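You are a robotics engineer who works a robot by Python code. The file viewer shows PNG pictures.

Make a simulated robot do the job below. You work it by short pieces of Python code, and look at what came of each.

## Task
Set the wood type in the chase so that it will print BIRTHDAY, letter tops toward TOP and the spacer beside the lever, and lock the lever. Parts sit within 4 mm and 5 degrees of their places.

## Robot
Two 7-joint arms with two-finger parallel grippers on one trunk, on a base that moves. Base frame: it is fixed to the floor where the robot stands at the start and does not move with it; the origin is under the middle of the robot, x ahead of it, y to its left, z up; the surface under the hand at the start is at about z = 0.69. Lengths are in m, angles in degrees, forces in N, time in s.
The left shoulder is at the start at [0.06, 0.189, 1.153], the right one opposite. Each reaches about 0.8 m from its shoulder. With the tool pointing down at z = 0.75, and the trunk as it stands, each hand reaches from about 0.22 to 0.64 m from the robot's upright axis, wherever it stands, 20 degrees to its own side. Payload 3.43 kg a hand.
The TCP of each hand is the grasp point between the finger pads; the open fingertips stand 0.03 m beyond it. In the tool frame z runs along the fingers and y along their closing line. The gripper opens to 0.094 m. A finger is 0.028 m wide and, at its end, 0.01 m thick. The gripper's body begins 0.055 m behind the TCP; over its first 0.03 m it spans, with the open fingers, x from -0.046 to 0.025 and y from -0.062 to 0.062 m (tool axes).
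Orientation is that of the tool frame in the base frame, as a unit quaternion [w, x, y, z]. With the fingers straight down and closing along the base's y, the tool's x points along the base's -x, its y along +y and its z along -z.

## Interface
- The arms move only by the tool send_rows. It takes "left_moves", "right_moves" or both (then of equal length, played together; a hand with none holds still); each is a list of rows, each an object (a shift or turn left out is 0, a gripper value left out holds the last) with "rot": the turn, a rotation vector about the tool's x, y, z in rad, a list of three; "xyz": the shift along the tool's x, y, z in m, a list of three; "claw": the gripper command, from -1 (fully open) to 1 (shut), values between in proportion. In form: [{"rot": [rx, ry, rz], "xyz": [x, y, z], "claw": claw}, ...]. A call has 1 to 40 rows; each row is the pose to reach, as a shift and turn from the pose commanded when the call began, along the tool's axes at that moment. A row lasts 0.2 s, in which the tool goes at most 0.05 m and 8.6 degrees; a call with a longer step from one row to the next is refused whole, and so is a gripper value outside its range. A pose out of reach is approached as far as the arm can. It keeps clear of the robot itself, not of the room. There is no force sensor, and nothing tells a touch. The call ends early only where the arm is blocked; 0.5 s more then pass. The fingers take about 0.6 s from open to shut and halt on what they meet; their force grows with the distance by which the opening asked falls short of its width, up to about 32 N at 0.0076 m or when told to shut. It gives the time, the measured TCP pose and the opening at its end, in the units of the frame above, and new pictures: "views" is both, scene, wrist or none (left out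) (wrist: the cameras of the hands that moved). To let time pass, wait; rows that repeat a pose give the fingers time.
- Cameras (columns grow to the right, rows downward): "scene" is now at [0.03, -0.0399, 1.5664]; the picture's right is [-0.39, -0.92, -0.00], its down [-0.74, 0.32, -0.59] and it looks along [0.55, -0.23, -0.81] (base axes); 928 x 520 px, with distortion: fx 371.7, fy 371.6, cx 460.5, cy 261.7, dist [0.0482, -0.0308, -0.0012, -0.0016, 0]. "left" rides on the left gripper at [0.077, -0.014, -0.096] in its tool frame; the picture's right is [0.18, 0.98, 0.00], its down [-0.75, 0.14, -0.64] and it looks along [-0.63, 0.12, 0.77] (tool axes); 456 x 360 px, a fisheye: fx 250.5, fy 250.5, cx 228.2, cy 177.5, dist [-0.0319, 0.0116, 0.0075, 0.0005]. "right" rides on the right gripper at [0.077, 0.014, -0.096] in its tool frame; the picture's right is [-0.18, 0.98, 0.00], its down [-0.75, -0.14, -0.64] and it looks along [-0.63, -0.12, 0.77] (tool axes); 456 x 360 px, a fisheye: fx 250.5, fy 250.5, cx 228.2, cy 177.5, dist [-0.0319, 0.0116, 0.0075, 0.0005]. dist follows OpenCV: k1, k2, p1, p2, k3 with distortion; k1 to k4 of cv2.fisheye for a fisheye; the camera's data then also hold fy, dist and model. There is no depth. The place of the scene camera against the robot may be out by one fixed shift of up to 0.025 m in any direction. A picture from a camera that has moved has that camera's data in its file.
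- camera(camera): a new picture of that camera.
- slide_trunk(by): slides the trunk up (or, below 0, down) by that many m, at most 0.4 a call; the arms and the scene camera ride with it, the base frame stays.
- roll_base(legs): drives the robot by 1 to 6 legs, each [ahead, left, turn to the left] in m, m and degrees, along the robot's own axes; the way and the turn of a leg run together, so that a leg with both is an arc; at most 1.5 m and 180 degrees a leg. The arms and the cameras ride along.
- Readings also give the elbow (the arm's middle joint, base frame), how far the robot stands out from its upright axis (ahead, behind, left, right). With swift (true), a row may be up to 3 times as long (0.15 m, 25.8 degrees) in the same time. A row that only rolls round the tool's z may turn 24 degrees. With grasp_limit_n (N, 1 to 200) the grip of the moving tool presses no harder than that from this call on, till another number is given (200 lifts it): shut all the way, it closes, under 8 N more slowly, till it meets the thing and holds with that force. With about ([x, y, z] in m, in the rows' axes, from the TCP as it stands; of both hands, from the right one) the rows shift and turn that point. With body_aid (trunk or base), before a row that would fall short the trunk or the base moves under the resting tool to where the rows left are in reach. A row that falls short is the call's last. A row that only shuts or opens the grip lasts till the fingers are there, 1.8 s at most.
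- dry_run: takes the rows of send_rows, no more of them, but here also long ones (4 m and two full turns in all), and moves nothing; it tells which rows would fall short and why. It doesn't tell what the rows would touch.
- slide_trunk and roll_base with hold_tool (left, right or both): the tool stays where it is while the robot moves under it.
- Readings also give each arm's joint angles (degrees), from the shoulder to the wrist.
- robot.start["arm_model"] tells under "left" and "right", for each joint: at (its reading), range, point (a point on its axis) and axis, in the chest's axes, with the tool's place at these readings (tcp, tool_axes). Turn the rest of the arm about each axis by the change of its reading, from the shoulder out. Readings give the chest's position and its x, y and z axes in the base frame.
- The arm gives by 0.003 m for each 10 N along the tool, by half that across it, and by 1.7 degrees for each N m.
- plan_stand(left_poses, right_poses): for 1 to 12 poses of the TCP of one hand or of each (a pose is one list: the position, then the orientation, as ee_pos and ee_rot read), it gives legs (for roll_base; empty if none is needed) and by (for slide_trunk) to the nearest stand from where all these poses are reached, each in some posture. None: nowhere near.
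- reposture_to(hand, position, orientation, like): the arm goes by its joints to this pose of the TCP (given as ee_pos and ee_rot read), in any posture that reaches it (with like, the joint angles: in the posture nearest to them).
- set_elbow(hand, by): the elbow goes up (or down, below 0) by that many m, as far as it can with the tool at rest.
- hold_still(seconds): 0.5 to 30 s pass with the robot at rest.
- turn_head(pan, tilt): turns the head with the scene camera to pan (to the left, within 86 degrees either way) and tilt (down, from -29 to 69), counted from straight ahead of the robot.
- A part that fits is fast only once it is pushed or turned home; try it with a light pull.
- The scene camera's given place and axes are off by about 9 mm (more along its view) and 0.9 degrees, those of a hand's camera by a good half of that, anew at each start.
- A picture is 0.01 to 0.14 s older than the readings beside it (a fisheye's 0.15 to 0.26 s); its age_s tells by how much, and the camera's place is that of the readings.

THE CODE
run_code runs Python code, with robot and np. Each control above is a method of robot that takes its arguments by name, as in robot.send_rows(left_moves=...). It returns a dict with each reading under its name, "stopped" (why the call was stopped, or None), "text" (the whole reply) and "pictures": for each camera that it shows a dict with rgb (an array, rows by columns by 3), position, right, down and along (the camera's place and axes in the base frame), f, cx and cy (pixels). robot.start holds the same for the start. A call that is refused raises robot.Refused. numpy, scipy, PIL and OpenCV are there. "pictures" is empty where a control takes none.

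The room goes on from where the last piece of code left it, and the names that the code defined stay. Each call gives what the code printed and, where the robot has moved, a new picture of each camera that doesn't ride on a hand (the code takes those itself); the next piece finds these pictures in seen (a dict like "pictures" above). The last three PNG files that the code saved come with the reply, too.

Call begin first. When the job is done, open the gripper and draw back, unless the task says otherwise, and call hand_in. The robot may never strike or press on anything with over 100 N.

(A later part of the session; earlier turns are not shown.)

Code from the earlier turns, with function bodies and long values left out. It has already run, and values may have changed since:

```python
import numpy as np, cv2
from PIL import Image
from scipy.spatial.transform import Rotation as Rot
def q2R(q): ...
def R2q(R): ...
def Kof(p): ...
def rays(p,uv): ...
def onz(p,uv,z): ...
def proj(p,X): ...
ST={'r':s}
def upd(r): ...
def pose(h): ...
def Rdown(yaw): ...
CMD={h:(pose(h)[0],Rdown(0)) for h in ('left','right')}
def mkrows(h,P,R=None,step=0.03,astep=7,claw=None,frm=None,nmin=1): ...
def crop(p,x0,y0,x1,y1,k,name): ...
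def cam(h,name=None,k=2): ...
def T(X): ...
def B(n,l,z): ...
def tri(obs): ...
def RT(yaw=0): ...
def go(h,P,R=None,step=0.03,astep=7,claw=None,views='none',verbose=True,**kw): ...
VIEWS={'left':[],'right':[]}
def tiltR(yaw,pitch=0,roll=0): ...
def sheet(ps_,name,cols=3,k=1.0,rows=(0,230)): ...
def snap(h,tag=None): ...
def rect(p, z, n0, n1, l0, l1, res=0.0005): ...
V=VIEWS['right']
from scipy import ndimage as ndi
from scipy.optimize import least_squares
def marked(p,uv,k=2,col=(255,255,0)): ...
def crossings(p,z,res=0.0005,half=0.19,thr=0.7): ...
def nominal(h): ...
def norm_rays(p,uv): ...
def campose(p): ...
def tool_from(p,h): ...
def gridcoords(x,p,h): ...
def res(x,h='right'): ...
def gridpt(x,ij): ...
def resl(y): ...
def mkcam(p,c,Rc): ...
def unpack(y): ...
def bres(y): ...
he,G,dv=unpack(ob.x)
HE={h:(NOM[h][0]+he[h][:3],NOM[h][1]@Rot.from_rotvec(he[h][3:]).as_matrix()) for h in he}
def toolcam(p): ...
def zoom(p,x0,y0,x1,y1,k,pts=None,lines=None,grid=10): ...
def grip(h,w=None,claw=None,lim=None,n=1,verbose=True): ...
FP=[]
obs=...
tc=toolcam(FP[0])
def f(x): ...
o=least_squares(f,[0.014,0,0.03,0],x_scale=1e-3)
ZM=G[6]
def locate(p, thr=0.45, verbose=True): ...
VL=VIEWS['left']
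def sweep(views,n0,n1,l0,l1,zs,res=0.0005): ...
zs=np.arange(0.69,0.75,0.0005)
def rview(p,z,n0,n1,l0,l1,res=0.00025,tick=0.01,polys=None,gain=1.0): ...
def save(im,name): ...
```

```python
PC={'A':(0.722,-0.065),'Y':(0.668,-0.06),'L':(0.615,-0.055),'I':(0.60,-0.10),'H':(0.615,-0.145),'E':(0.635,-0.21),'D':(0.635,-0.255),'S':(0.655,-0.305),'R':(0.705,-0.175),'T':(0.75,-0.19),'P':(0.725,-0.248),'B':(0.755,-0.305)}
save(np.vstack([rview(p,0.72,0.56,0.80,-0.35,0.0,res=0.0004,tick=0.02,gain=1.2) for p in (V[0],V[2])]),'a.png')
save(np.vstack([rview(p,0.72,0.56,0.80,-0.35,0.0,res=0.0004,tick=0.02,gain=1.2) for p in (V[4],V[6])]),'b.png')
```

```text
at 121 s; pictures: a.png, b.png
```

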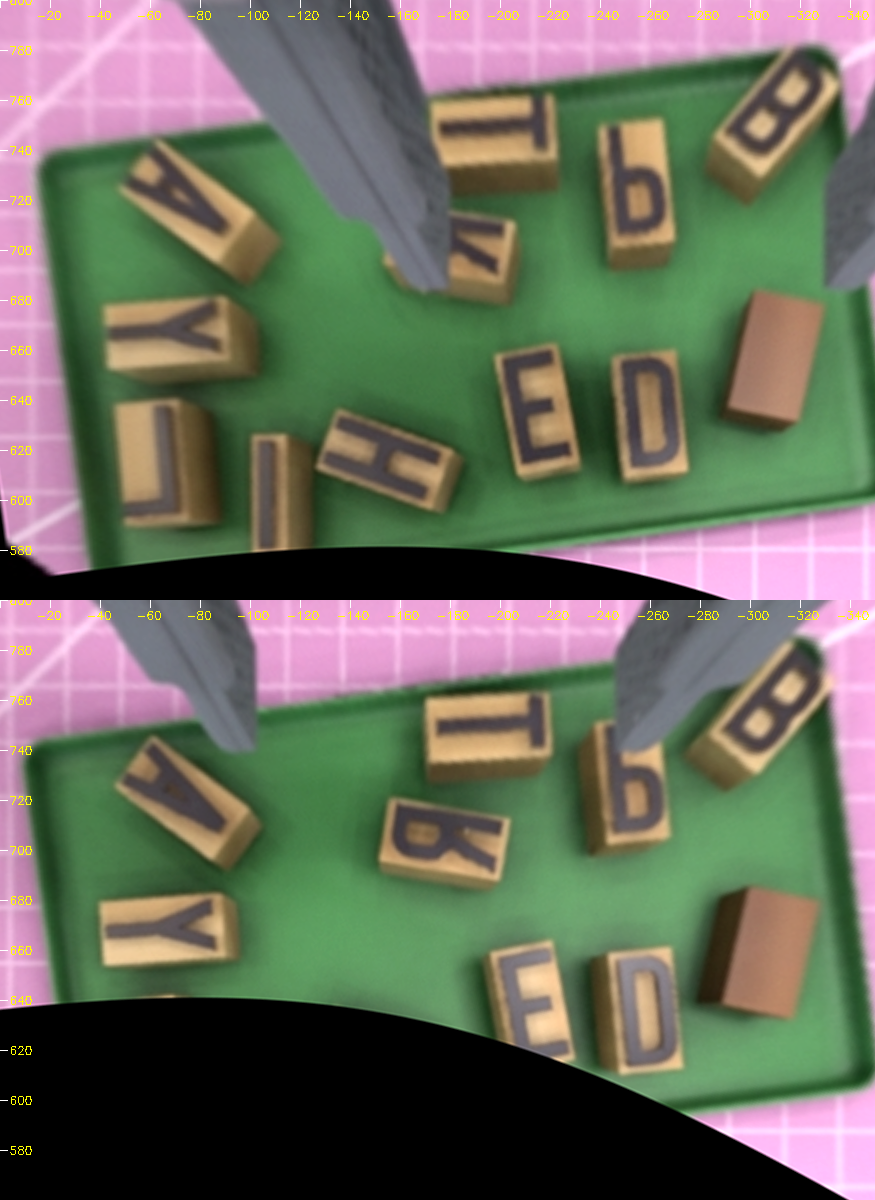

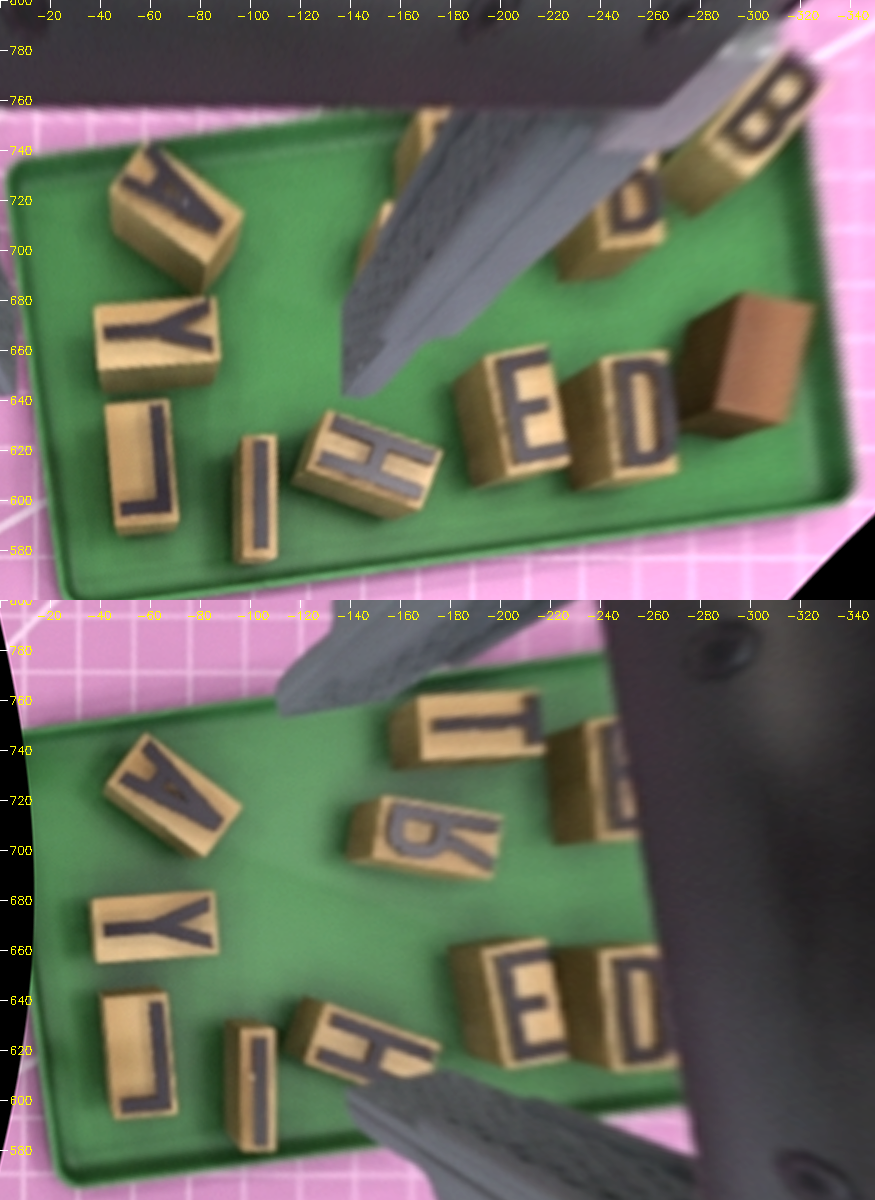

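```python
from scipy.spatial import ConvexHull
# piece: n,l,phi (deg; direction of the letter's top, measured from +n toward +l), width
PC={'A':[0.722,-0.069,-127,0.025],'Y':[0.669,-0.064,-87,0.025],'L':[0.616,-0.058,5,0.025],'I':[0.603,-0.105,0,0.013],'H':[0.616,-0.151,70,0.025],'E':[0.637,-0.214,189,0.025],'D':[0.635,-0.259,184,0.025],'S':[0.658,-0.309,-10,0.028],'R':[0.705,-0.179,80,0.025],'T':[0.749,-0.194,-88,0.025],'P':[0.728,-0.253,182,0.025],'B':[0.758,-0.309,-42,0.025]}
def boxpts(n,l,phi,w,Ln,z0,z1):
    a=np.radians(phi); u=np.array([np.cos(a),np.sin(a)]); v=np.array([-np.sin(a),np.cos(a)])
    c=[np.array([n,l])+s1*u*Ln/2+s2*v*w/2 for s1,s2 in ((1,1),(1,-1),(-1,-1),(-1,1))]
    return np.array([B(q[0],q[1],z) for z in (z1,z0) for q in c])
def woodness(c): return (c[...,0]-c[...,2])/(c.sum(-1)+1e-6)
def edge_obs(q,X,rng=3.5,skip=None):
    uv=proj(q,X)
    if (uv[:,1].max()<3) or uv[:,1].min()>215 or uv[:,0].max()<0 or uv[:,0].min()>456: return []
    hull=ConvexHull(uv).vertices; cen=uv.mean(0); im=q['rgb'].astype(np.float32); out=[]
    for a,b in zip(hull,np.roll(hull,-1)):
        Lpx=np.linalg.norm(uv[a]-uv[b])
        if Lpx<7: continue
        for t in np.linspace(3/Lpx,1-3/Lpx,max(2,int(Lpx/3))):
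            P=X[a]*(1-t)+X[b]*t; u,u2=proj(q,[P,P+(X[b]-X[a])*0.01]); tg=(u2-u)/np.linalg.norm(u2-u); nr=np.array([tg[1],-tg[0]])
            if nr@(u-cen)<0: nr=-nr
            if not(8<u[0]<447 and 6<u[1]<215): continue
            ss=np.arange(-rng,rng+0.01,0.25); pts=u+ss[:,None]*nr
            c=np.stack([ndi.map_coordinates(im[...,k],[pts[:,1],pts[:,0]],order=1) for k in range(3)],1)
            ci,co=c[:3].mean(0),c[-3:].mean(0)
            if woodness(ci)<0.15 or woodness(co)>0.09 or ci[0]<ci[1]: continue
            if skip is not None and skip(co): continue
            sig=c[:,0]-c[:,1] if co[1]>co[0]+15 else c[:,0]-c[:,2] if co[0]<co[1]+25 else c[:,1]-c[:,2]
            lo,hi=sig[-3:].mean(),sig[:3].mean(); fr=(sig-lo)/(hi-lo+1e-6)
            k=np.nonzero((fr[:-1]>=0.5)&(fr[1:]<0.5))[0]
            if len(k)!=1: continue
            k=k[0]; s_=ss[k]+0.25*(fr[k]-0.5)/(fr[k]-fr[k+1])
            out.append((a,b,t,u+s_*nr,nr))
    return out
def edge_res(q,X,ob):
    if not ob: return np.zeros(0)
    a=np.array([o[0] for o in ob]); b=np.array([o[1] for o in ob]); t=np.array([o[2] for o in ob])[:,None]
    u=proj(q,X[a]*(1-t)+X[b]*t)
    return ((u-np.array([o[3] for o in ob]))*np.array([o[4] for o in ob])).sum(1)
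notgreen=lambda c: not (c[1]>c[0]+15)
def fitbox(views,x0,free,its=4,skip=notgreen):
    x=np.array(x0,float); sc=np.array([1e-3,1e-3,1,1e-3,1e-3,1e-3,1e-3])
    for it in range(its):
        obs=[(p['cal'],edge_obs(p['cal'],boxpts(*x),4.5 if it<2 else 3.5,skip)) for p in views]
        def f(y):
            z=x.copy(); z[free]=y; X=boxpts(*z)
            return np.concatenate([edge_res(q,X,ob) for q,ob in obs]+[(y-np.array(x0)[free])/sc[free]*0.02])
        o=least_squares(f,x[free],loss='soft_l1',f_scale=0.4,x_scale=sc[free]); x[free]=o.x
    return x,len(o.fun),np.median(np.abs(o.fun))
FIT={}
for k,v in PC.items():
    x,nn,e=fitbox(V[:14],v+[0.048,0.695,0.7165],[0,1,2,3,4,5,6]); FIT[k]=x
    print(k,x.round(4).tolist(),nn,round(e,2))
```

```text
A [0.7229, -0.0708, -126.6247, 0.0262, 0.0502, 0.6956, 0.7164] 353 0.19
Y [0.6696, -0.0628, -85.9204, 0.0258, 0.0503, 0.6951, 0.7159] 315 0.15
L [0.6163, -0.0566, 4.8817, 0.0262, 0.05, 0.6952, 0.7159] 286 0.13
I [0.6026, -0.1045, 0.3095, 0.0133, 0.0495, 0.695, 0.7185] 210 0.19
H [0.6175, -0.1516, 70.1249, 0.0258, 0.0501, 0.6948, 0.7185] 150 0.1
E [0.6379, -0.2142, 190.9558, 0.0259, 0.0495, 0.6952, 0.7166] 227 0.15
D [0.636, -0.2604, 185.919, 0.0261, 0.0495, 0.6957, 0.7164] 130 0.09
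S [0.6599, -0.3124, -12.4976, 0.0288, 0.0491, 0.6945, 0.7154] 281 0.14
R [0.7059, -0.1781, 80.5168, 0.0254, 0.0503, 0.6952, 0.7162] 281 0.14
T [0.752, -0.1964, -86.6316, 0.0259, 0.0498, 0.695, 0.7163] 325 0.14
P [0.7302, -0.2549, 185.9265, 0.0263, 0.0495, 0.6956, 0.7163] 257 0.13
B [0.7588, -0.3107, -39.5914, 0.0257, 0.0473, 0.6959, 0.7176] 101 0.12
at 121 s; pictures: none, as the robot has not moved
```

```python
tc=toolcam(FP[1])
def on_x(tc,uv,x):
    d=rays(tc,uv); t=(x-tc['position'][0])/d[:,0]; return tc['position']+d*t[:,None]
print(on_x(tc,[(258.7,114.8),(272,113.5),(277,119),(281.5,134),(291,137),(297,155),(306,178)],0.014).round(4))
ims=[]
for z in (0.700,0.705,0.710):
    ims.append(np.hstack([rview(p,z,0.69,0.76,-0.05,0.01,res=0.0002,gain=1.5) for p in (V[0],V[4],V[5],V[11],V[14])]))
save(np.vstack(ims),'a.png')
grip('right',0.094)
go('right',B(0.70,-0.20,0.81),RT(50))
go('right',B(0.755,-0.305,0.78),RT(50))
p=locate(snap('right','B')); print(p['q'],T(ST['r']['right_elbow']))
save(np.hstack([rview(p,0.72,0.71,0.81,-0.36,-0.26,res=0.00015,gain=1.2),cv2.resize(p['rgb'],(845,667))[:667]]),'b.png')
```

```text
[[ 0.014   0.0159  0.0304]
 [ 0.014   0.0239  0.0297]
 [ 0.014   0.0257  0.0218]
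 [ 0.014   0.0253  0.0046]
 [ 0.014   0.0295  0.0006]
 [ 0.014   0.0292 -0.0152]
 [ 0.014   0.0295 -0.0313]]
opening 0.0938 None
right at T [ 0.7033 -0.1994  0.8119] err mm [3.3 0.6 1.9] deg [-0.09 -0.07  0.31] open 0.0938
right at T [ 0.758  -0.3044  0.7809] err mm [3.  0.6 0.9] deg [-0.09 -0.07  0.31] open 0.0938
located [ 0.7563 -0.3048  0.7809] corr [-1.  -0.5 -0.1] n 27 res 0.11
[34.1, 61.5, 8.9, 69.0, -0.1, 40.5, -84.5] [[ 0.58796913 -0.19064165  1.1698    ]]
at 127 s; pictures: scene, a.png, b.png
```

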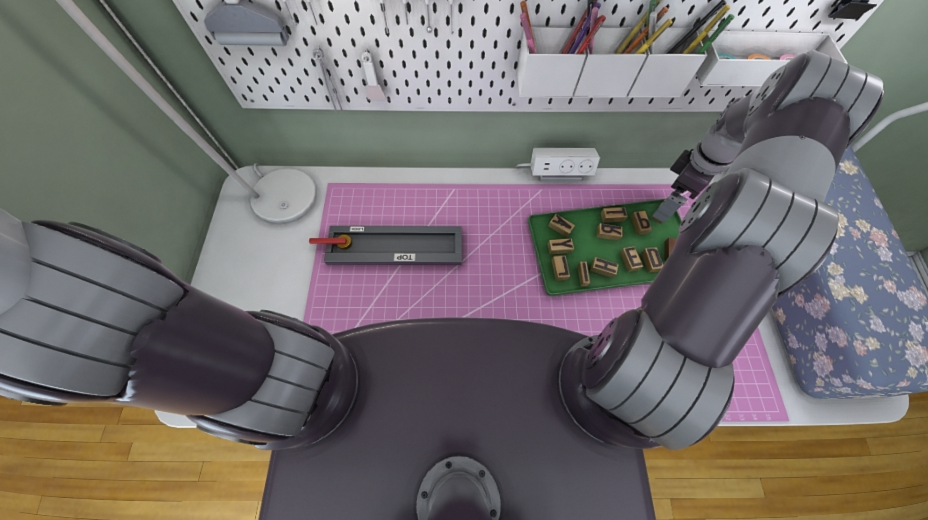

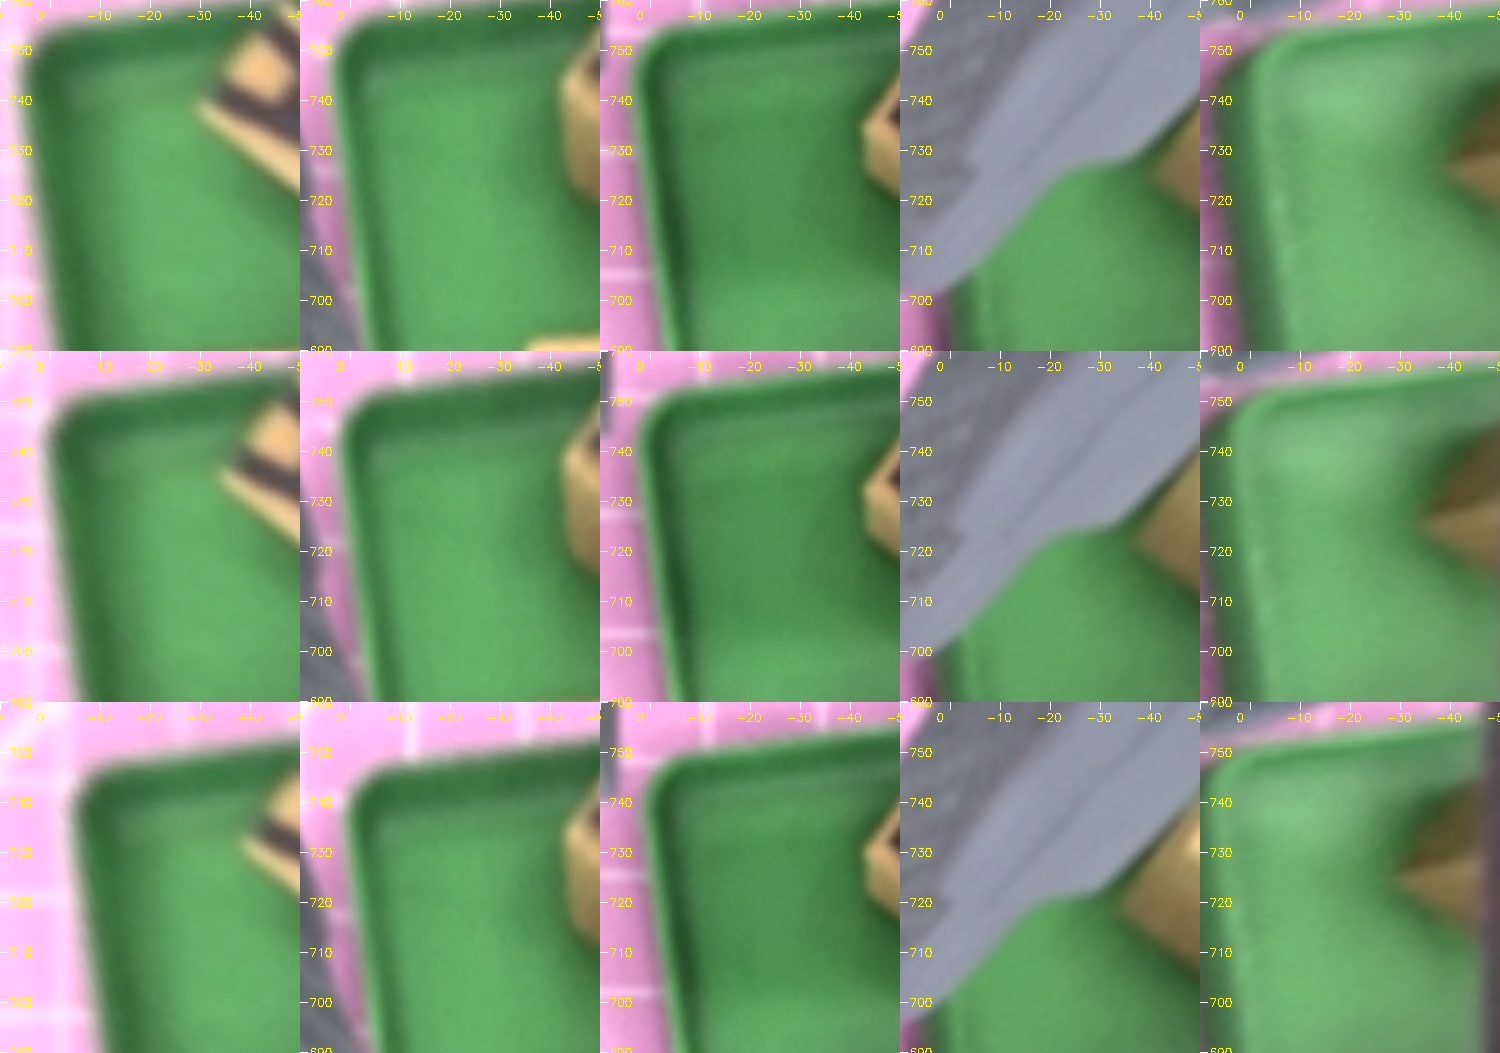

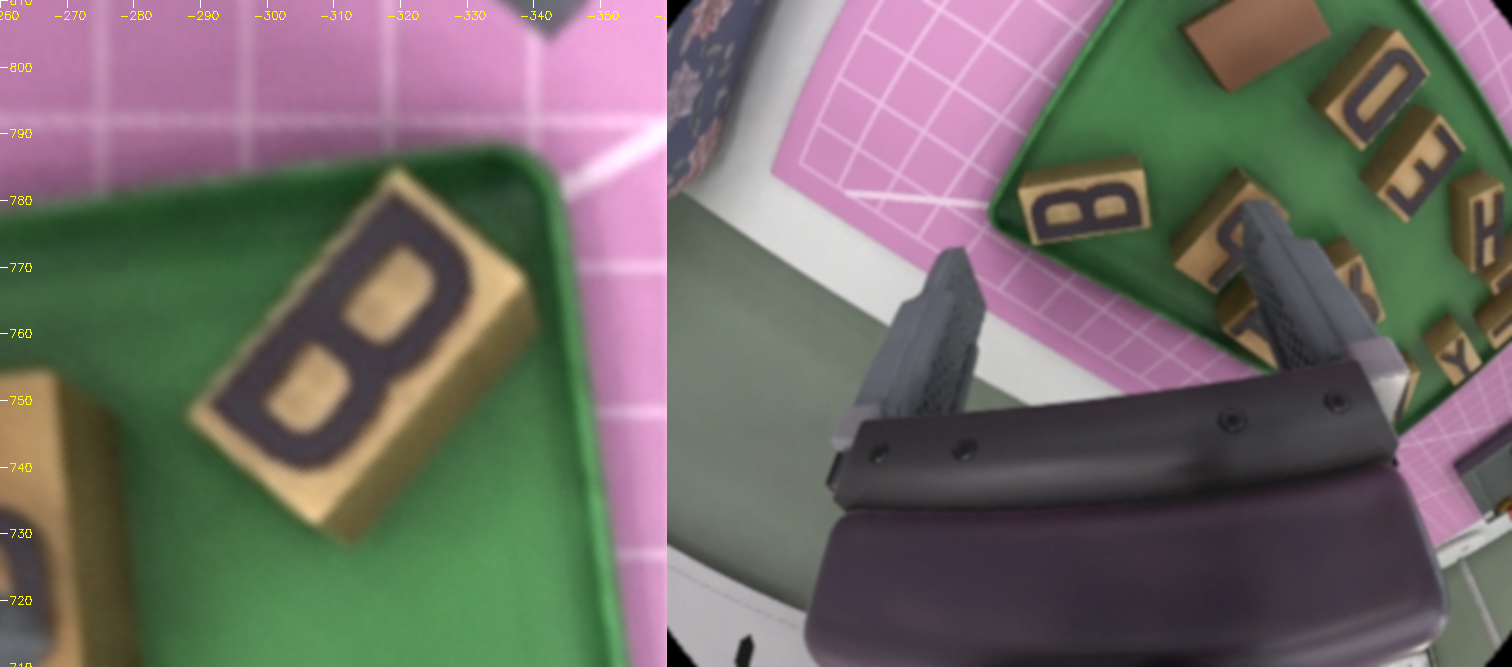

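```python
def look(h='right',tag=None,sync=True,verbose=True):
    p=locate(snap(h,tag),verbose=verbose)
    if sync: CMD[h]=(p['Pv'],p['Rv'])
    if verbose:
        Rv=p['Rv']; print('  yaw',round(yawof(Rv),2),'tilt',np.degrees(T(Rv[:,2])[0][:2]).round(2),'open',p['open'])
    return p
def yawof(R):
    y=T(R[:,1])[0]; return (np.degrees(np.arctan2(y[1],y[0]))-90+180)%360-180
def dirv(a): a=np.radians(a); return np.array([np.cos(a),np.sin(a)])
def boxlines(q,x):
    X=boxpts(*x); L=[]
    for a,b in [(0,1),(1,2),(2,3),(3,0),(4,5),(5,6),(6,7),(7,4),(0,4),(1,5),(2,6),(3,7)]:
        L.append(proj(q,[X[a]*(1-t)+X[b]*t for t in np.linspace(0,1,5)]))
    return L
FIT['B'],_,_=fitbox(V[:10]+[p],np.r_[FIT['B'][:2],140,0.026,0.0498,0.695,0.7162],[0,1,2]); print(FIT['B'])
for k in FIT:
    FIT[k][4:]=[0.0498,0.695,0.7162]
ZG=0.7378   # TCP height of the grasp: tips 12.8 mm above the block's foot
def grasp_xy(k,delta,along=0):
    x=FIT[k]; return x[:2]+delta*dirv(x[2]-90)+along*dirv(x[2])
def wrap(a): return (a+180)%360-180
def hover(k,psif,delta,along=0,w=0.060,zt=0.80):
    psi=wrap(FIT[k][2]-psif); g=grasp_xy(k,delta,along)
    go('right',B(g[0],g[1],zt),RT(psi),claw=1-2*w/0.094,step=0.035)
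    go('right',B(g[0],g[1],0.765),RT(psi))
    p=look(tag='hover'+k)
    x,nn,e=fitbox([p],FIT[k],[0,1,2],its=3); print('refit',((x-FIT[k])[:2]*1000).round(1),round(x[2]-FIT[k][2],2),nn,round(e,2))
    save(zoom(p,130,30,350,215,5,lines=boxlines(p['cal'],FIT[k])),'a.png')
    return p,x
go('right',B(0.72,-0.22,0.80),RT(30))
p,x=hover('Y',-90,0.0)
```

```text
[ 7.59879964e-01 -3.12000134e-01  1.39375050e+02  2.60000000e-02
  4.98000000e-02  6.95000000e-01  7.16200000e-01]
right at T [ 0.7208 -0.2187  0.8014] err mm [0.8 1.3 1.4] deg [-0.31 -0.15  0.2 ] open 0.0938
right at T [ 0.6709 -0.0637  0.8015] err mm [ 1.3 -0.9  1.5] deg [-0.11 -0.03  0.27] open 0.0603
right at T [ 0.6705 -0.0633  0.7655] err mm [ 0.9 -0.5  0.5] deg [0.2  0.16 0.14] open 0.0603
located [ 0.6711 -0.0633  0.7662] corr [ 0.2 -0.5  0.5] n 26 res 0.17
  yaw 4.36 tilt [-0.1   0.09] open 0.0603
refit [-0.2  0.2] 0.38 64 0.1
at 131 s; pictures: scene, a.png
```

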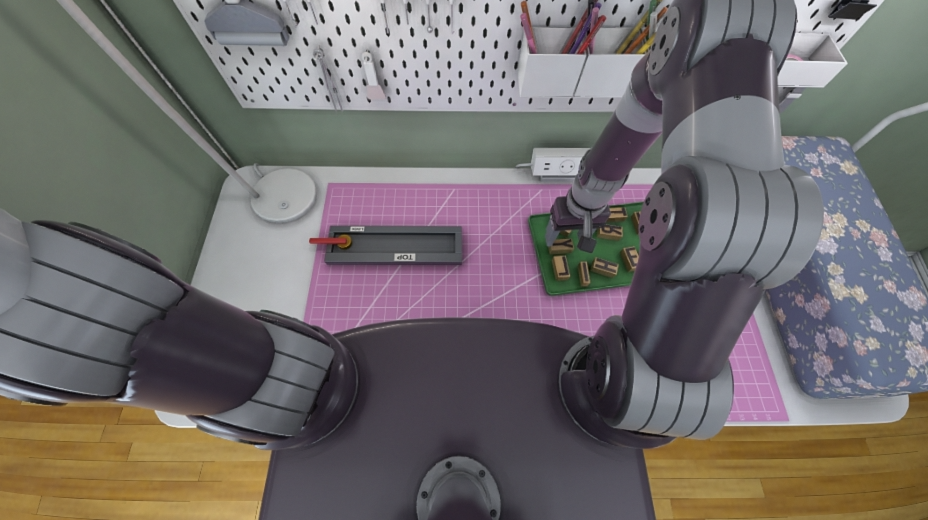

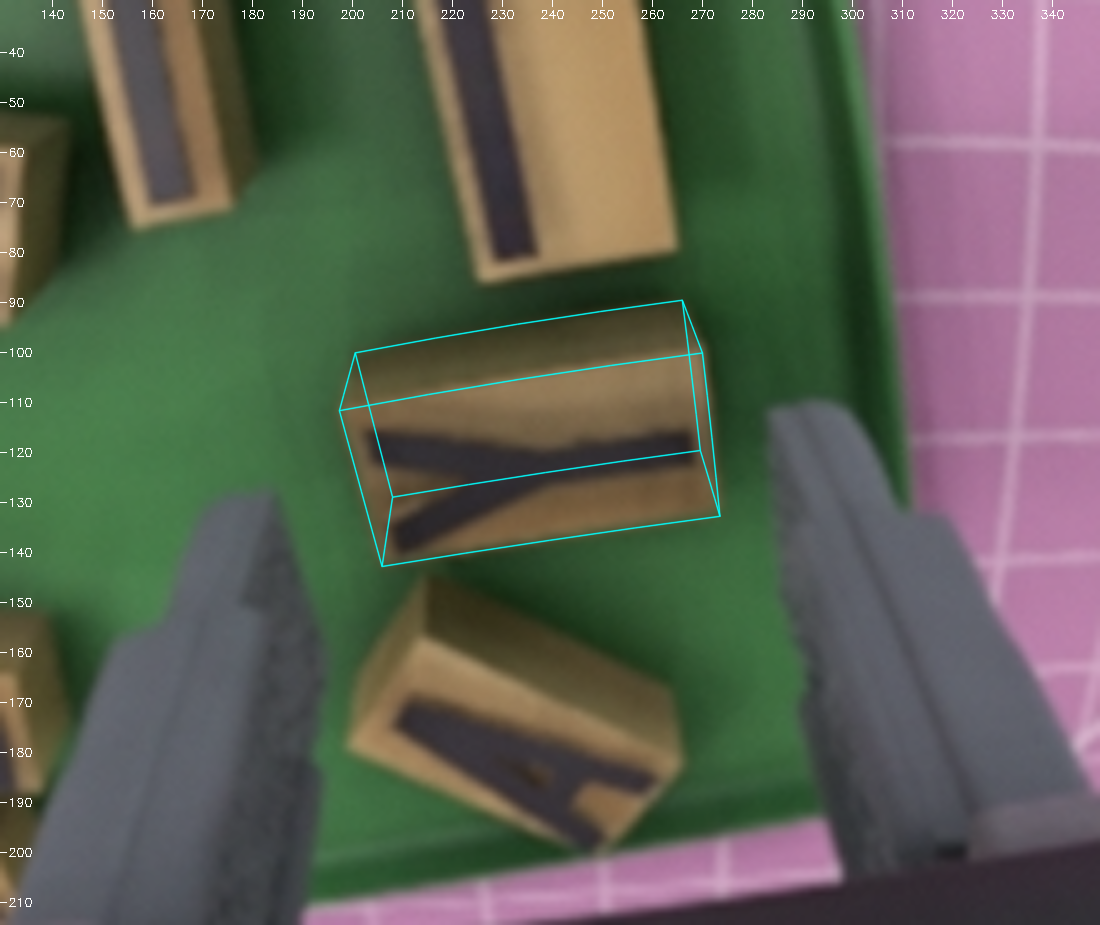

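```python
HOLD={}
def toolbox(hx):  # hx: x,y,yaw,w,L,ztop,zbot in the tool frame (long axis along y)
    x,y,a,w,Ln,zt,zb=hx; a=np.radians(a); u=np.array([-np.sin(a),np.cos(a)]); v=np.array([np.cos(a),np.sin(a)])
    c=[np.array([x,y])+s1*u*Ln/2+s2*v*w/2 for s1,s2 in ((1,1),(1,-1),(-1,-1),(-1,1))]
    return np.array([[q[0],q[1],z] for z in (zt,zb) for q in c])
def lines3(q,X):
    return [proj(q,[X[a]*(1-t)+X[b]*t for t in np.linspace(0,1,5)]) for a,b in [(0,1),(1,2),(2,3),(3,0),(4,5),(5,6),(6,7),(7,4),(0,4),(1,5),(2,6),(3,7)]]
def pick(k,psif,delta,along=0,F=14):
    psi=wrap(FIT[k][2]-psif); g=grasp_xy(k,delta,along)
    go('right',B(g[0],g[1],ZG),RT(psi),step=0.01)
    p=look(tag='down'+k)
    e=T(p['Pv'])[0]-np.r_[g,ZG]; print('  off mm',(e*1000).round(1))
    if np.abs(e).max()>0.0008:
        go('right',B(g[0],g[1],ZG),RT(psi),step=0.01); p=look(tag='down'+k)
    grip('right',claw=1,lim=F)
    p1=look(tag='shut'+k,sync=False)
    x=FIT[k]; c=p1['Rv'].T@(B(x[0],x[1],x[5])-p1['Pv'])
    hx=np.array([c[0],0.0002,0,x[3],x[4],c[2]-0.0212,c[2]]); print('in hand',hx.round(4),'was off y',round(c[1],4))
    HOLD.update(k=k,hx=hx,psif=psif)
    go('right',B(g[0],g[1],0.785),RT(psi),step=0.015)
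    p2=look(tag='up'+k)
    save(np.hstack([zoom(q,160,80,310,190,6,lines=lines3(toolcam(q),toolbox(hx))) for q in (p1,p2)]),'a.png')
    save(np.hstack([zoom(q,160,80,310,190,6) for q in (p1,p2)]),'b.png')
    return p2
p=pick('Y',-90,0.0)
```

```text
right at T [ 0.669  -0.0629  0.7361] err mm [-0.6 -0.1 -1.7] deg [0.2  0.16 0.16] open 0.0603
located [ 0.6695 -0.063   0.7371] corr [0.5 0.1 0.9] n 24 res 0.18
  yaw 4.37 tilt [-0.13  0.13] open 0.0603
  off mm [-0.1 -0.2 -0.7]
opening 0.0491 None
located [ 0.6695 -0.0625  0.7368] corr [0.5 0.2 0.6] n 25 res 0.19
  yaw 4.4 tilt [ 0.04 -0.05] open 0.0491
in hand [-0.0001  0.0002  0.      0.0258  0.0498  0.0206  0.0418] was off y -0.0003
right at T [ 0.6696 -0.0615  0.7852] err mm [-0.   1.2  0.2] deg [-0.26 -0.41 -0.42] open 0.0491
located [ 0.6693 -0.0621  0.7852] corr [-0.4 -0.5  0.2] n 33 res 0.17
  yaw 3.8 tilt [ 0.17 -0.13] open 0.0491
at 136 s; pictures: scene, a.png, b.png
```

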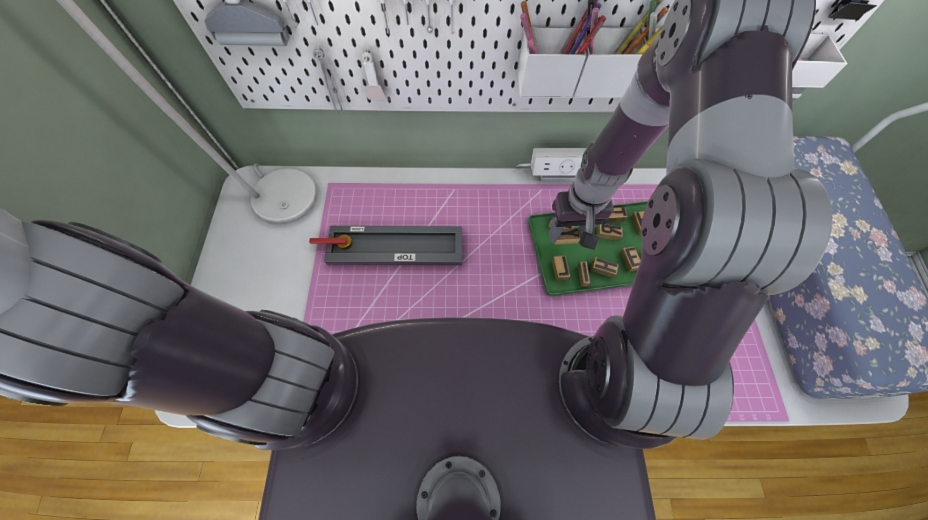

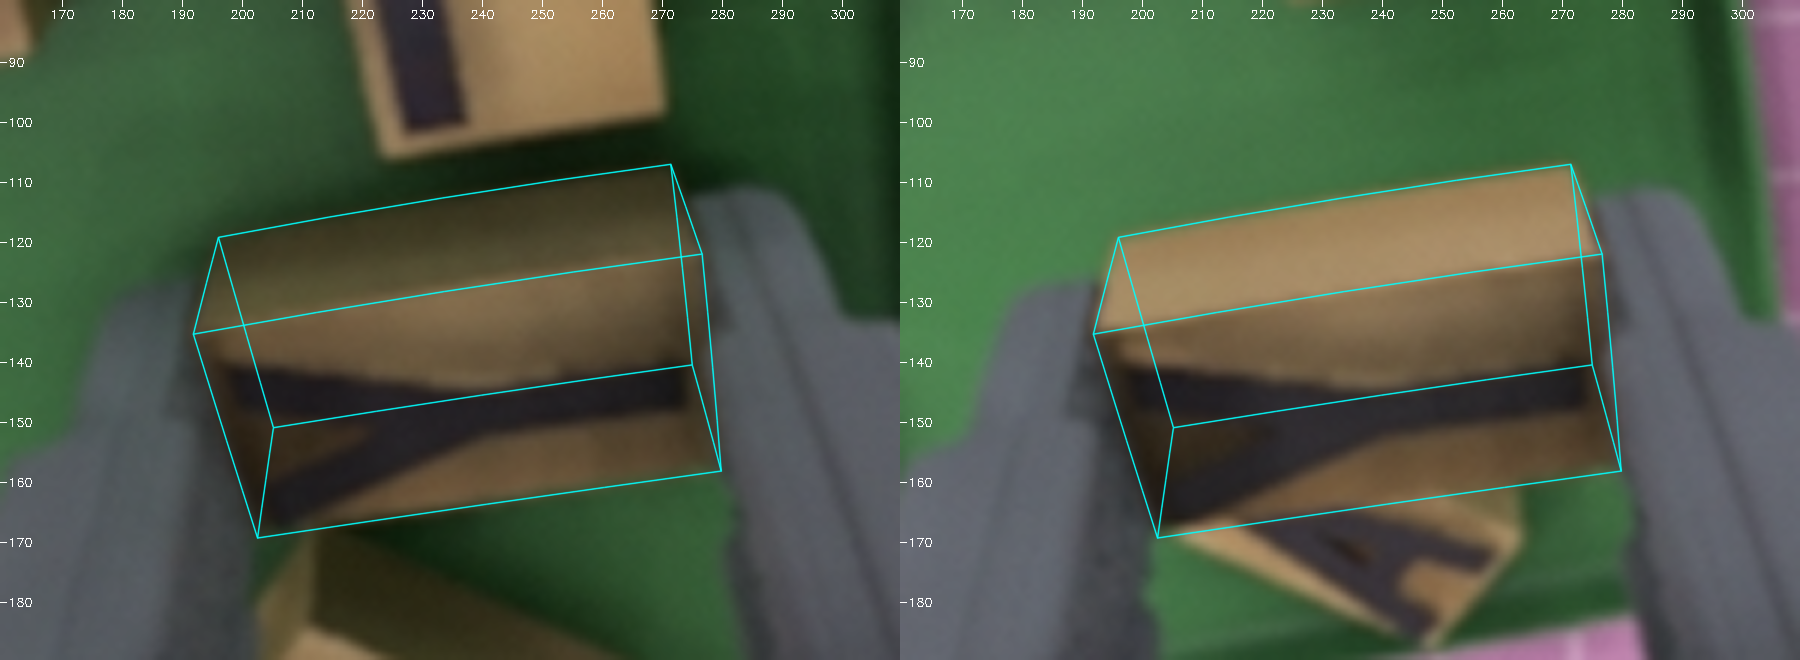

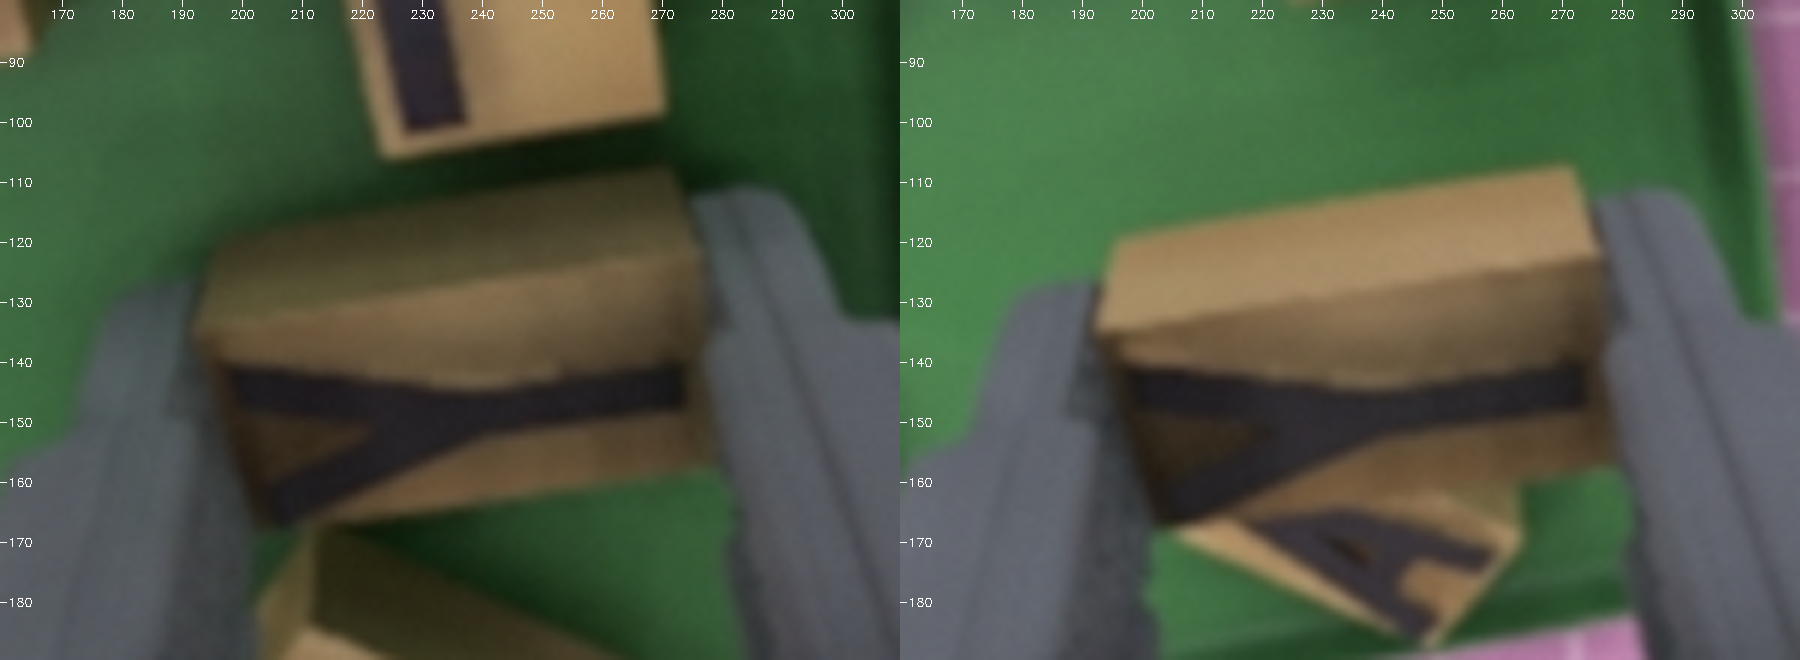

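```python
go('right',B(0.675,0.192,0.79),RT(-90),step=0.03)
p=look(tag='overY')
import matplotlib; matplotlib.use('Agg'); import matplotlib.pyplot as plt
fig,ax=plt.subplots(2,3,figsize=(16,9))
for row,(l0,l1,vs) in enumerate([(0.19,0.25,[V[15],V[16],V[17],V[21],V[22],V[23],p]),(0.33,0.375,[V[18],V[19],V[20],VL[0],VL[3],VL[4],VL[8]])]):
    for q in vs:
        im,ns,ls,uv=rect(q['cal'],0.712,0.62,0.73,l0,l1,0.0001)
        ok=((uv[...,1]>2)&(uv[...,1]<190)).all(0)
        if ok.sum()<20: continue
        pr=im[:,ok].astype(float).mean((1,2)); c=T(q['cal']['position'])[0]
        for a in ax[row]: a.plot(ns*1000,pr,label='cam n %.3f'%c[0])
    ax[row,0].set_xlim(645,656); ax[row,1].set_xlim(694,706); ax[row,0].legend()
    for a in ax[row]: a.grid(); a.set_ylim(0,160)
plt.tight_layout(); plt.savefig('a.png',dpi=90); plt.close()
```

```text
right at T [0.6747 0.1927 0.7885] err mm [-0.3  0.7 -1.5] deg [-0.22 -0.13 -0.16] open 0.0491
located [0.6751 0.1931 0.7882] corr [ 0.6  0.4 -0.3] n 74 res 0.15
  yaw -89.99 tilt [ 0.09 -0.24] open 0.0491
Traceback (most recent call last):
  File "code33", line 4, in <module>
    import matplotlib; matplotlib.use('Agg'); import matplotlib.pyplot as plt
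    ^^^^^^^^^^^^^^^^^
ModuleNotFoundError: No module named 'matplotlib'
at 140 s; pictures: scene
```

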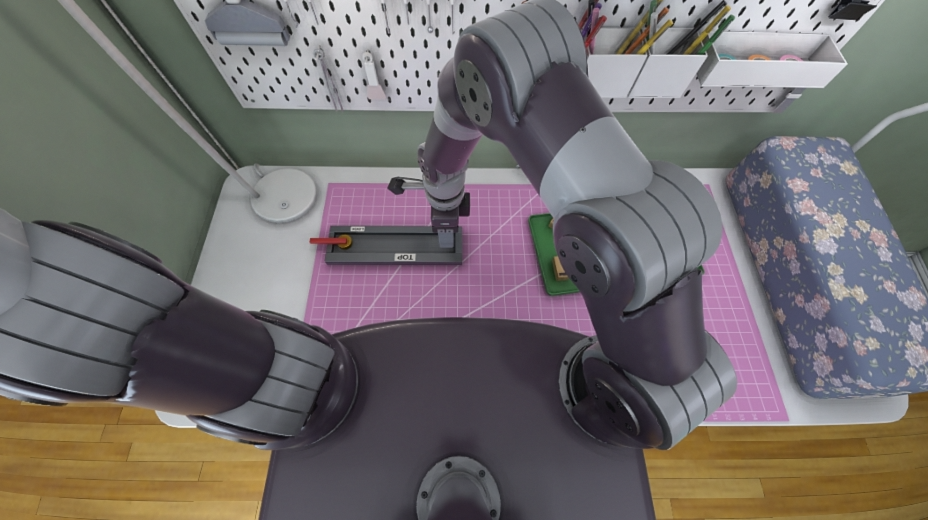

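```python
def plot(curves,x0,x1,y0,y1,W=800,H=400):
    im=np.full((H,W,3),255,np.uint8); cols=[(255,0,0),(0,160,0),(0,0,255),(200,120,0),(160,0,160),(0,160,160),(0,0,0),(120,120,120)]
    for x in range(int(np.ceil(x0)),int(x1)+1):
        X=int((x-x0)/(x1-x0)*W); cv2.line(im,(X,0),(X,H),(220,220,220),1); cv2.putText(im,str(x),(X-12,H-4),0,0.4,(0,0,0),1)
    for i,(xs,ys,lab) in enumerate(curves):
        pts=np.stack([(xs-x0)/(x1-x0)*W,H-(ys-y0)/(y1-y0)*H],1); cv2.polylines(im,[np.round(pts).astype(np.int32)],False,cols[i%8],1,cv2.LINE_AA)
        cv2.putText(im,lab,(5,14+14*i),0,0.45,cols[i%8],1)
    return im
rows=[]
for (l0,l1,vs) in [(0.205,0.25,[V[16],V[17],V[21],V[22],V[23],p]),(0.33,0.375,[V[18],V[19],V[20],VL[0],VL[3],VL[4],VL[8]]),(0.162,0.172,[V[15],V[16],V[17],V[21],V[22],V[23]])]:
    cs=[]
    for q in vs:
        im,ns,ls,uv=rect(q['cal'],0.712,0.62,0.73,l0,l1,0.0001)
        ok=((uv[...,1]>2)&(uv[...,1]<190)).all(0)
        if ok.sum()<20: continue
        pr=im[:,ok].astype(float).mean((1,2)); c=T(q['cal']['position'])[0]
        cs.append((ns*1000,pr,'cam n %.3f'%c[0]))
    rows.append(np.hstack([plot(cs,644,656,10,140),plot(cs,694,706,10,140)]))
save(np.vstack(rows),'a.png')
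```

```text
at 140 s; pictures: a.png
```

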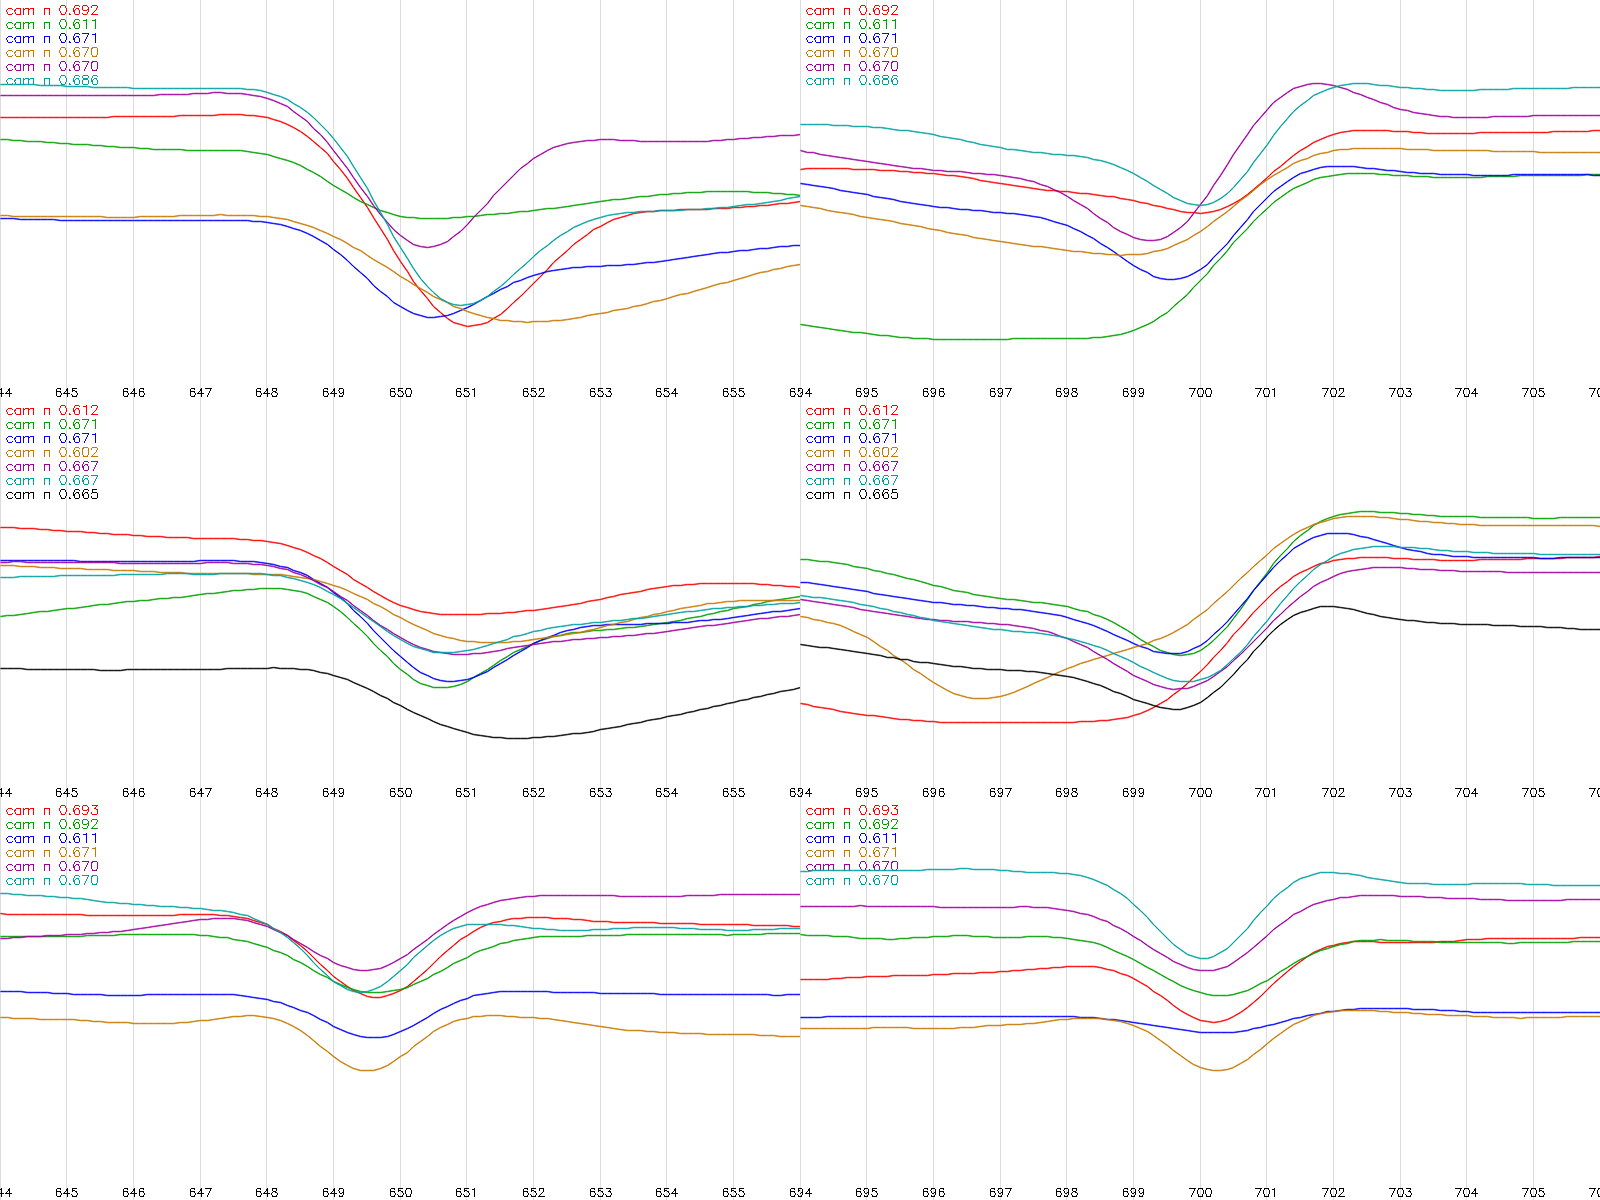

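```python
NC=lambda l:0.6749+(l-0.17)*0.0011
ZR=0.712; ZF=0.7015; LEND=0.1742
def tcp_for(lc,zb):
    hx=HOLD['hx']; R=RT(HOLD['psif']-0.06)
    return B(NC(lc),lc,zb)-R@np.array([hx[0],hx[1],hx[6]]),R
def piece_now(p):
    hx=HOLD['hx']; return T(p['Pv']+p['Rv']@np.array([hx[0],hx[1],hx[6]]))[0]
def chase_lines(q):
    L=[]
    for dn in (-0.02533,0.02533): L.append(proj(q,[B(NC(l)+dn,l,ZR) for l in np.linspace(LEND,0.44,40)]))
    L.append(proj(q,[B(NC(LEND)+dn,LEND,ZR) for dn in np.linspace(-0.025,0.025,6)]))
    return L
def servo(lc,zb,tol=0.00025,maxit=4,step=0.01):
    for it in range(maxit):
        P,R=tcp_for(lc,zb); go('right',P,R,step=step,verbose=False)
        p=look(verbose=False); c=piece_now(p); e=c-np.array([NC(lc),lc,zb]); ey=wrap(yawof(p['Rv'])-HOLD['psif']+0.06)
        print('piece err mm',(e*1000).round(2),'yaw',round(ey,2),'tilt',np.degrees(T(p['Rv'][:,2])[0][:2]).round(2),'open',p['open'])
        if abs(e[0])<tol and abs(e[1])<0.0007 and abs(e[2])<0.0008 and abs(ey)<0.4: break
    return p
def show(p,name='a.png',box=(140,50,330,200),k=5):
    save(np.hstack([zoom(p,*box,k),zoom(p,*box,k,lines=lines3(toolcam(p),toolbox(HOLD['hx']))+chase_lines(p['cal']))]),name)
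lc=LEND+0.013+0.003
P,R=tcp_for(lc,0.722); go('right',P,R,step=0.012); look()
p=servo(lc,0.7138); show(p)
```

```text
right at T [0.6743 0.1903 0.7661] err mm [-0.4 -0.   2.3] deg [-0.13 -0.19  0.06] open 0.0491
located [0.6747 0.1894 0.7645] corr [ 0.5 -0.1 -1.2] n 72 res 0.16
  yaw -89.97 tilt [ 0.08 -0.21] open 0.0491
piece err mm [-0.17  0.06 -0.43] yaw 0.07 tilt [0.01 0.22] open 0.0491
at 143 s; pictures: scene, a.png
```

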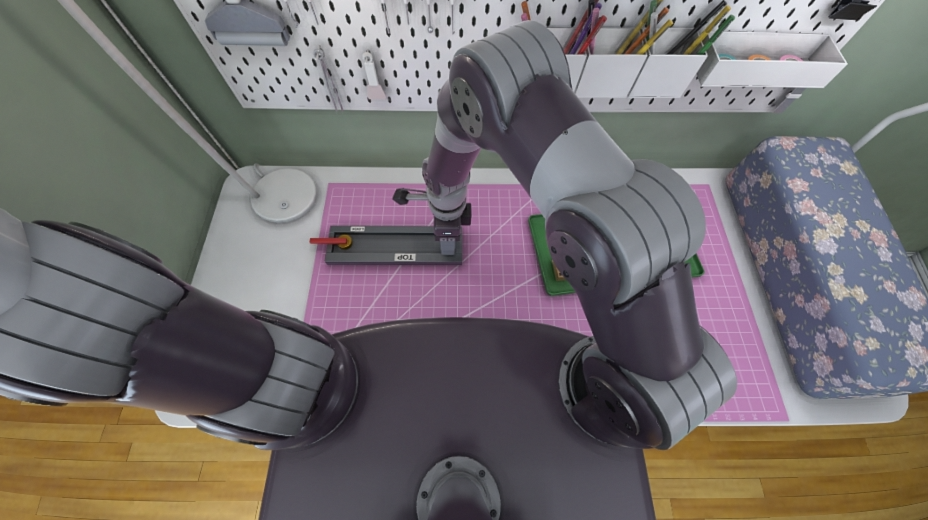

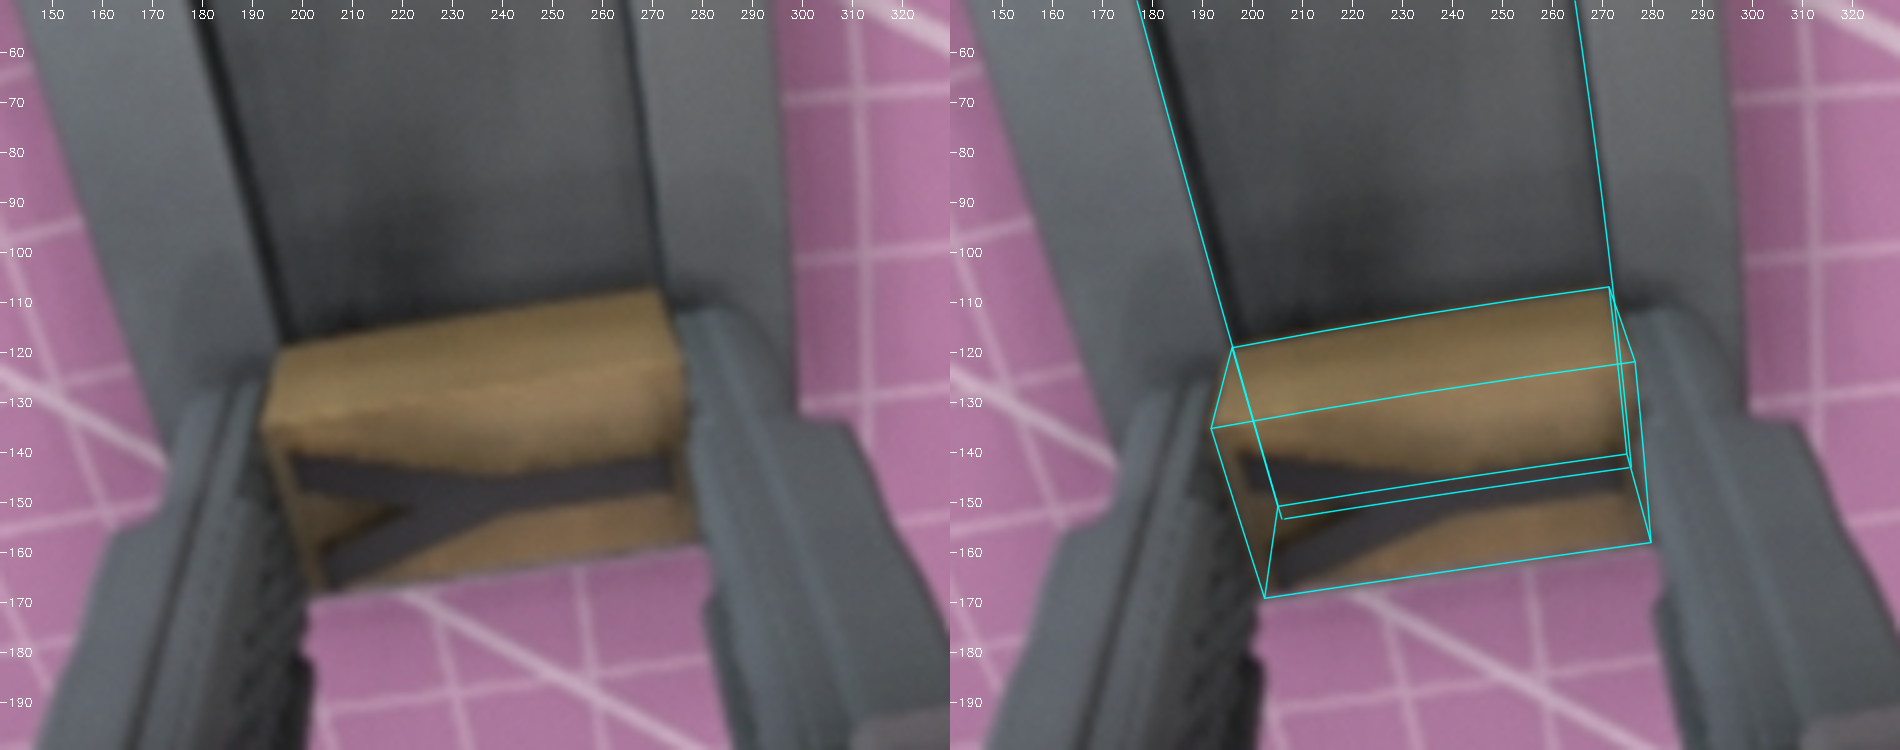

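```python
def step_to(lc,zb,step=0.003):
    P,R=tcp_for(lc,zb); go('right',P,R,step=step,verbose=False)
    p=look(verbose=False,sync=False); c=piece_now(p); e=c-np.array([NC(lc),lc,zb])
    print('to',round(lc,4),zb,'err mm',(e*1000).round(2),'yaw',round(wrap(yawof(p['Rv'])-HOLD['psif']),2),'tilt',np.degrees(T(p['Rv'][:,2])[0][:2]).round(2),'open',p['open'])
    return p,e
p1,e=step_to(lc,0.709)
if e[2]<0.001:
    p2,e=step_to(lc,0.703)
    show(p2,'b.png')
show(p1)
```

```text
to 0.1902 0.709 err mm [0.35 0.62 0.26] yaw 0.02 tilt [0.02 0.22] open 0.0491
to 0.1902 0.703 err mm [0.44 0.71 0.5 ] yaw 0.02 tilt [0.04 0.25] open 0.0491
at 145 s; pictures: scene, b.png, a.png
```

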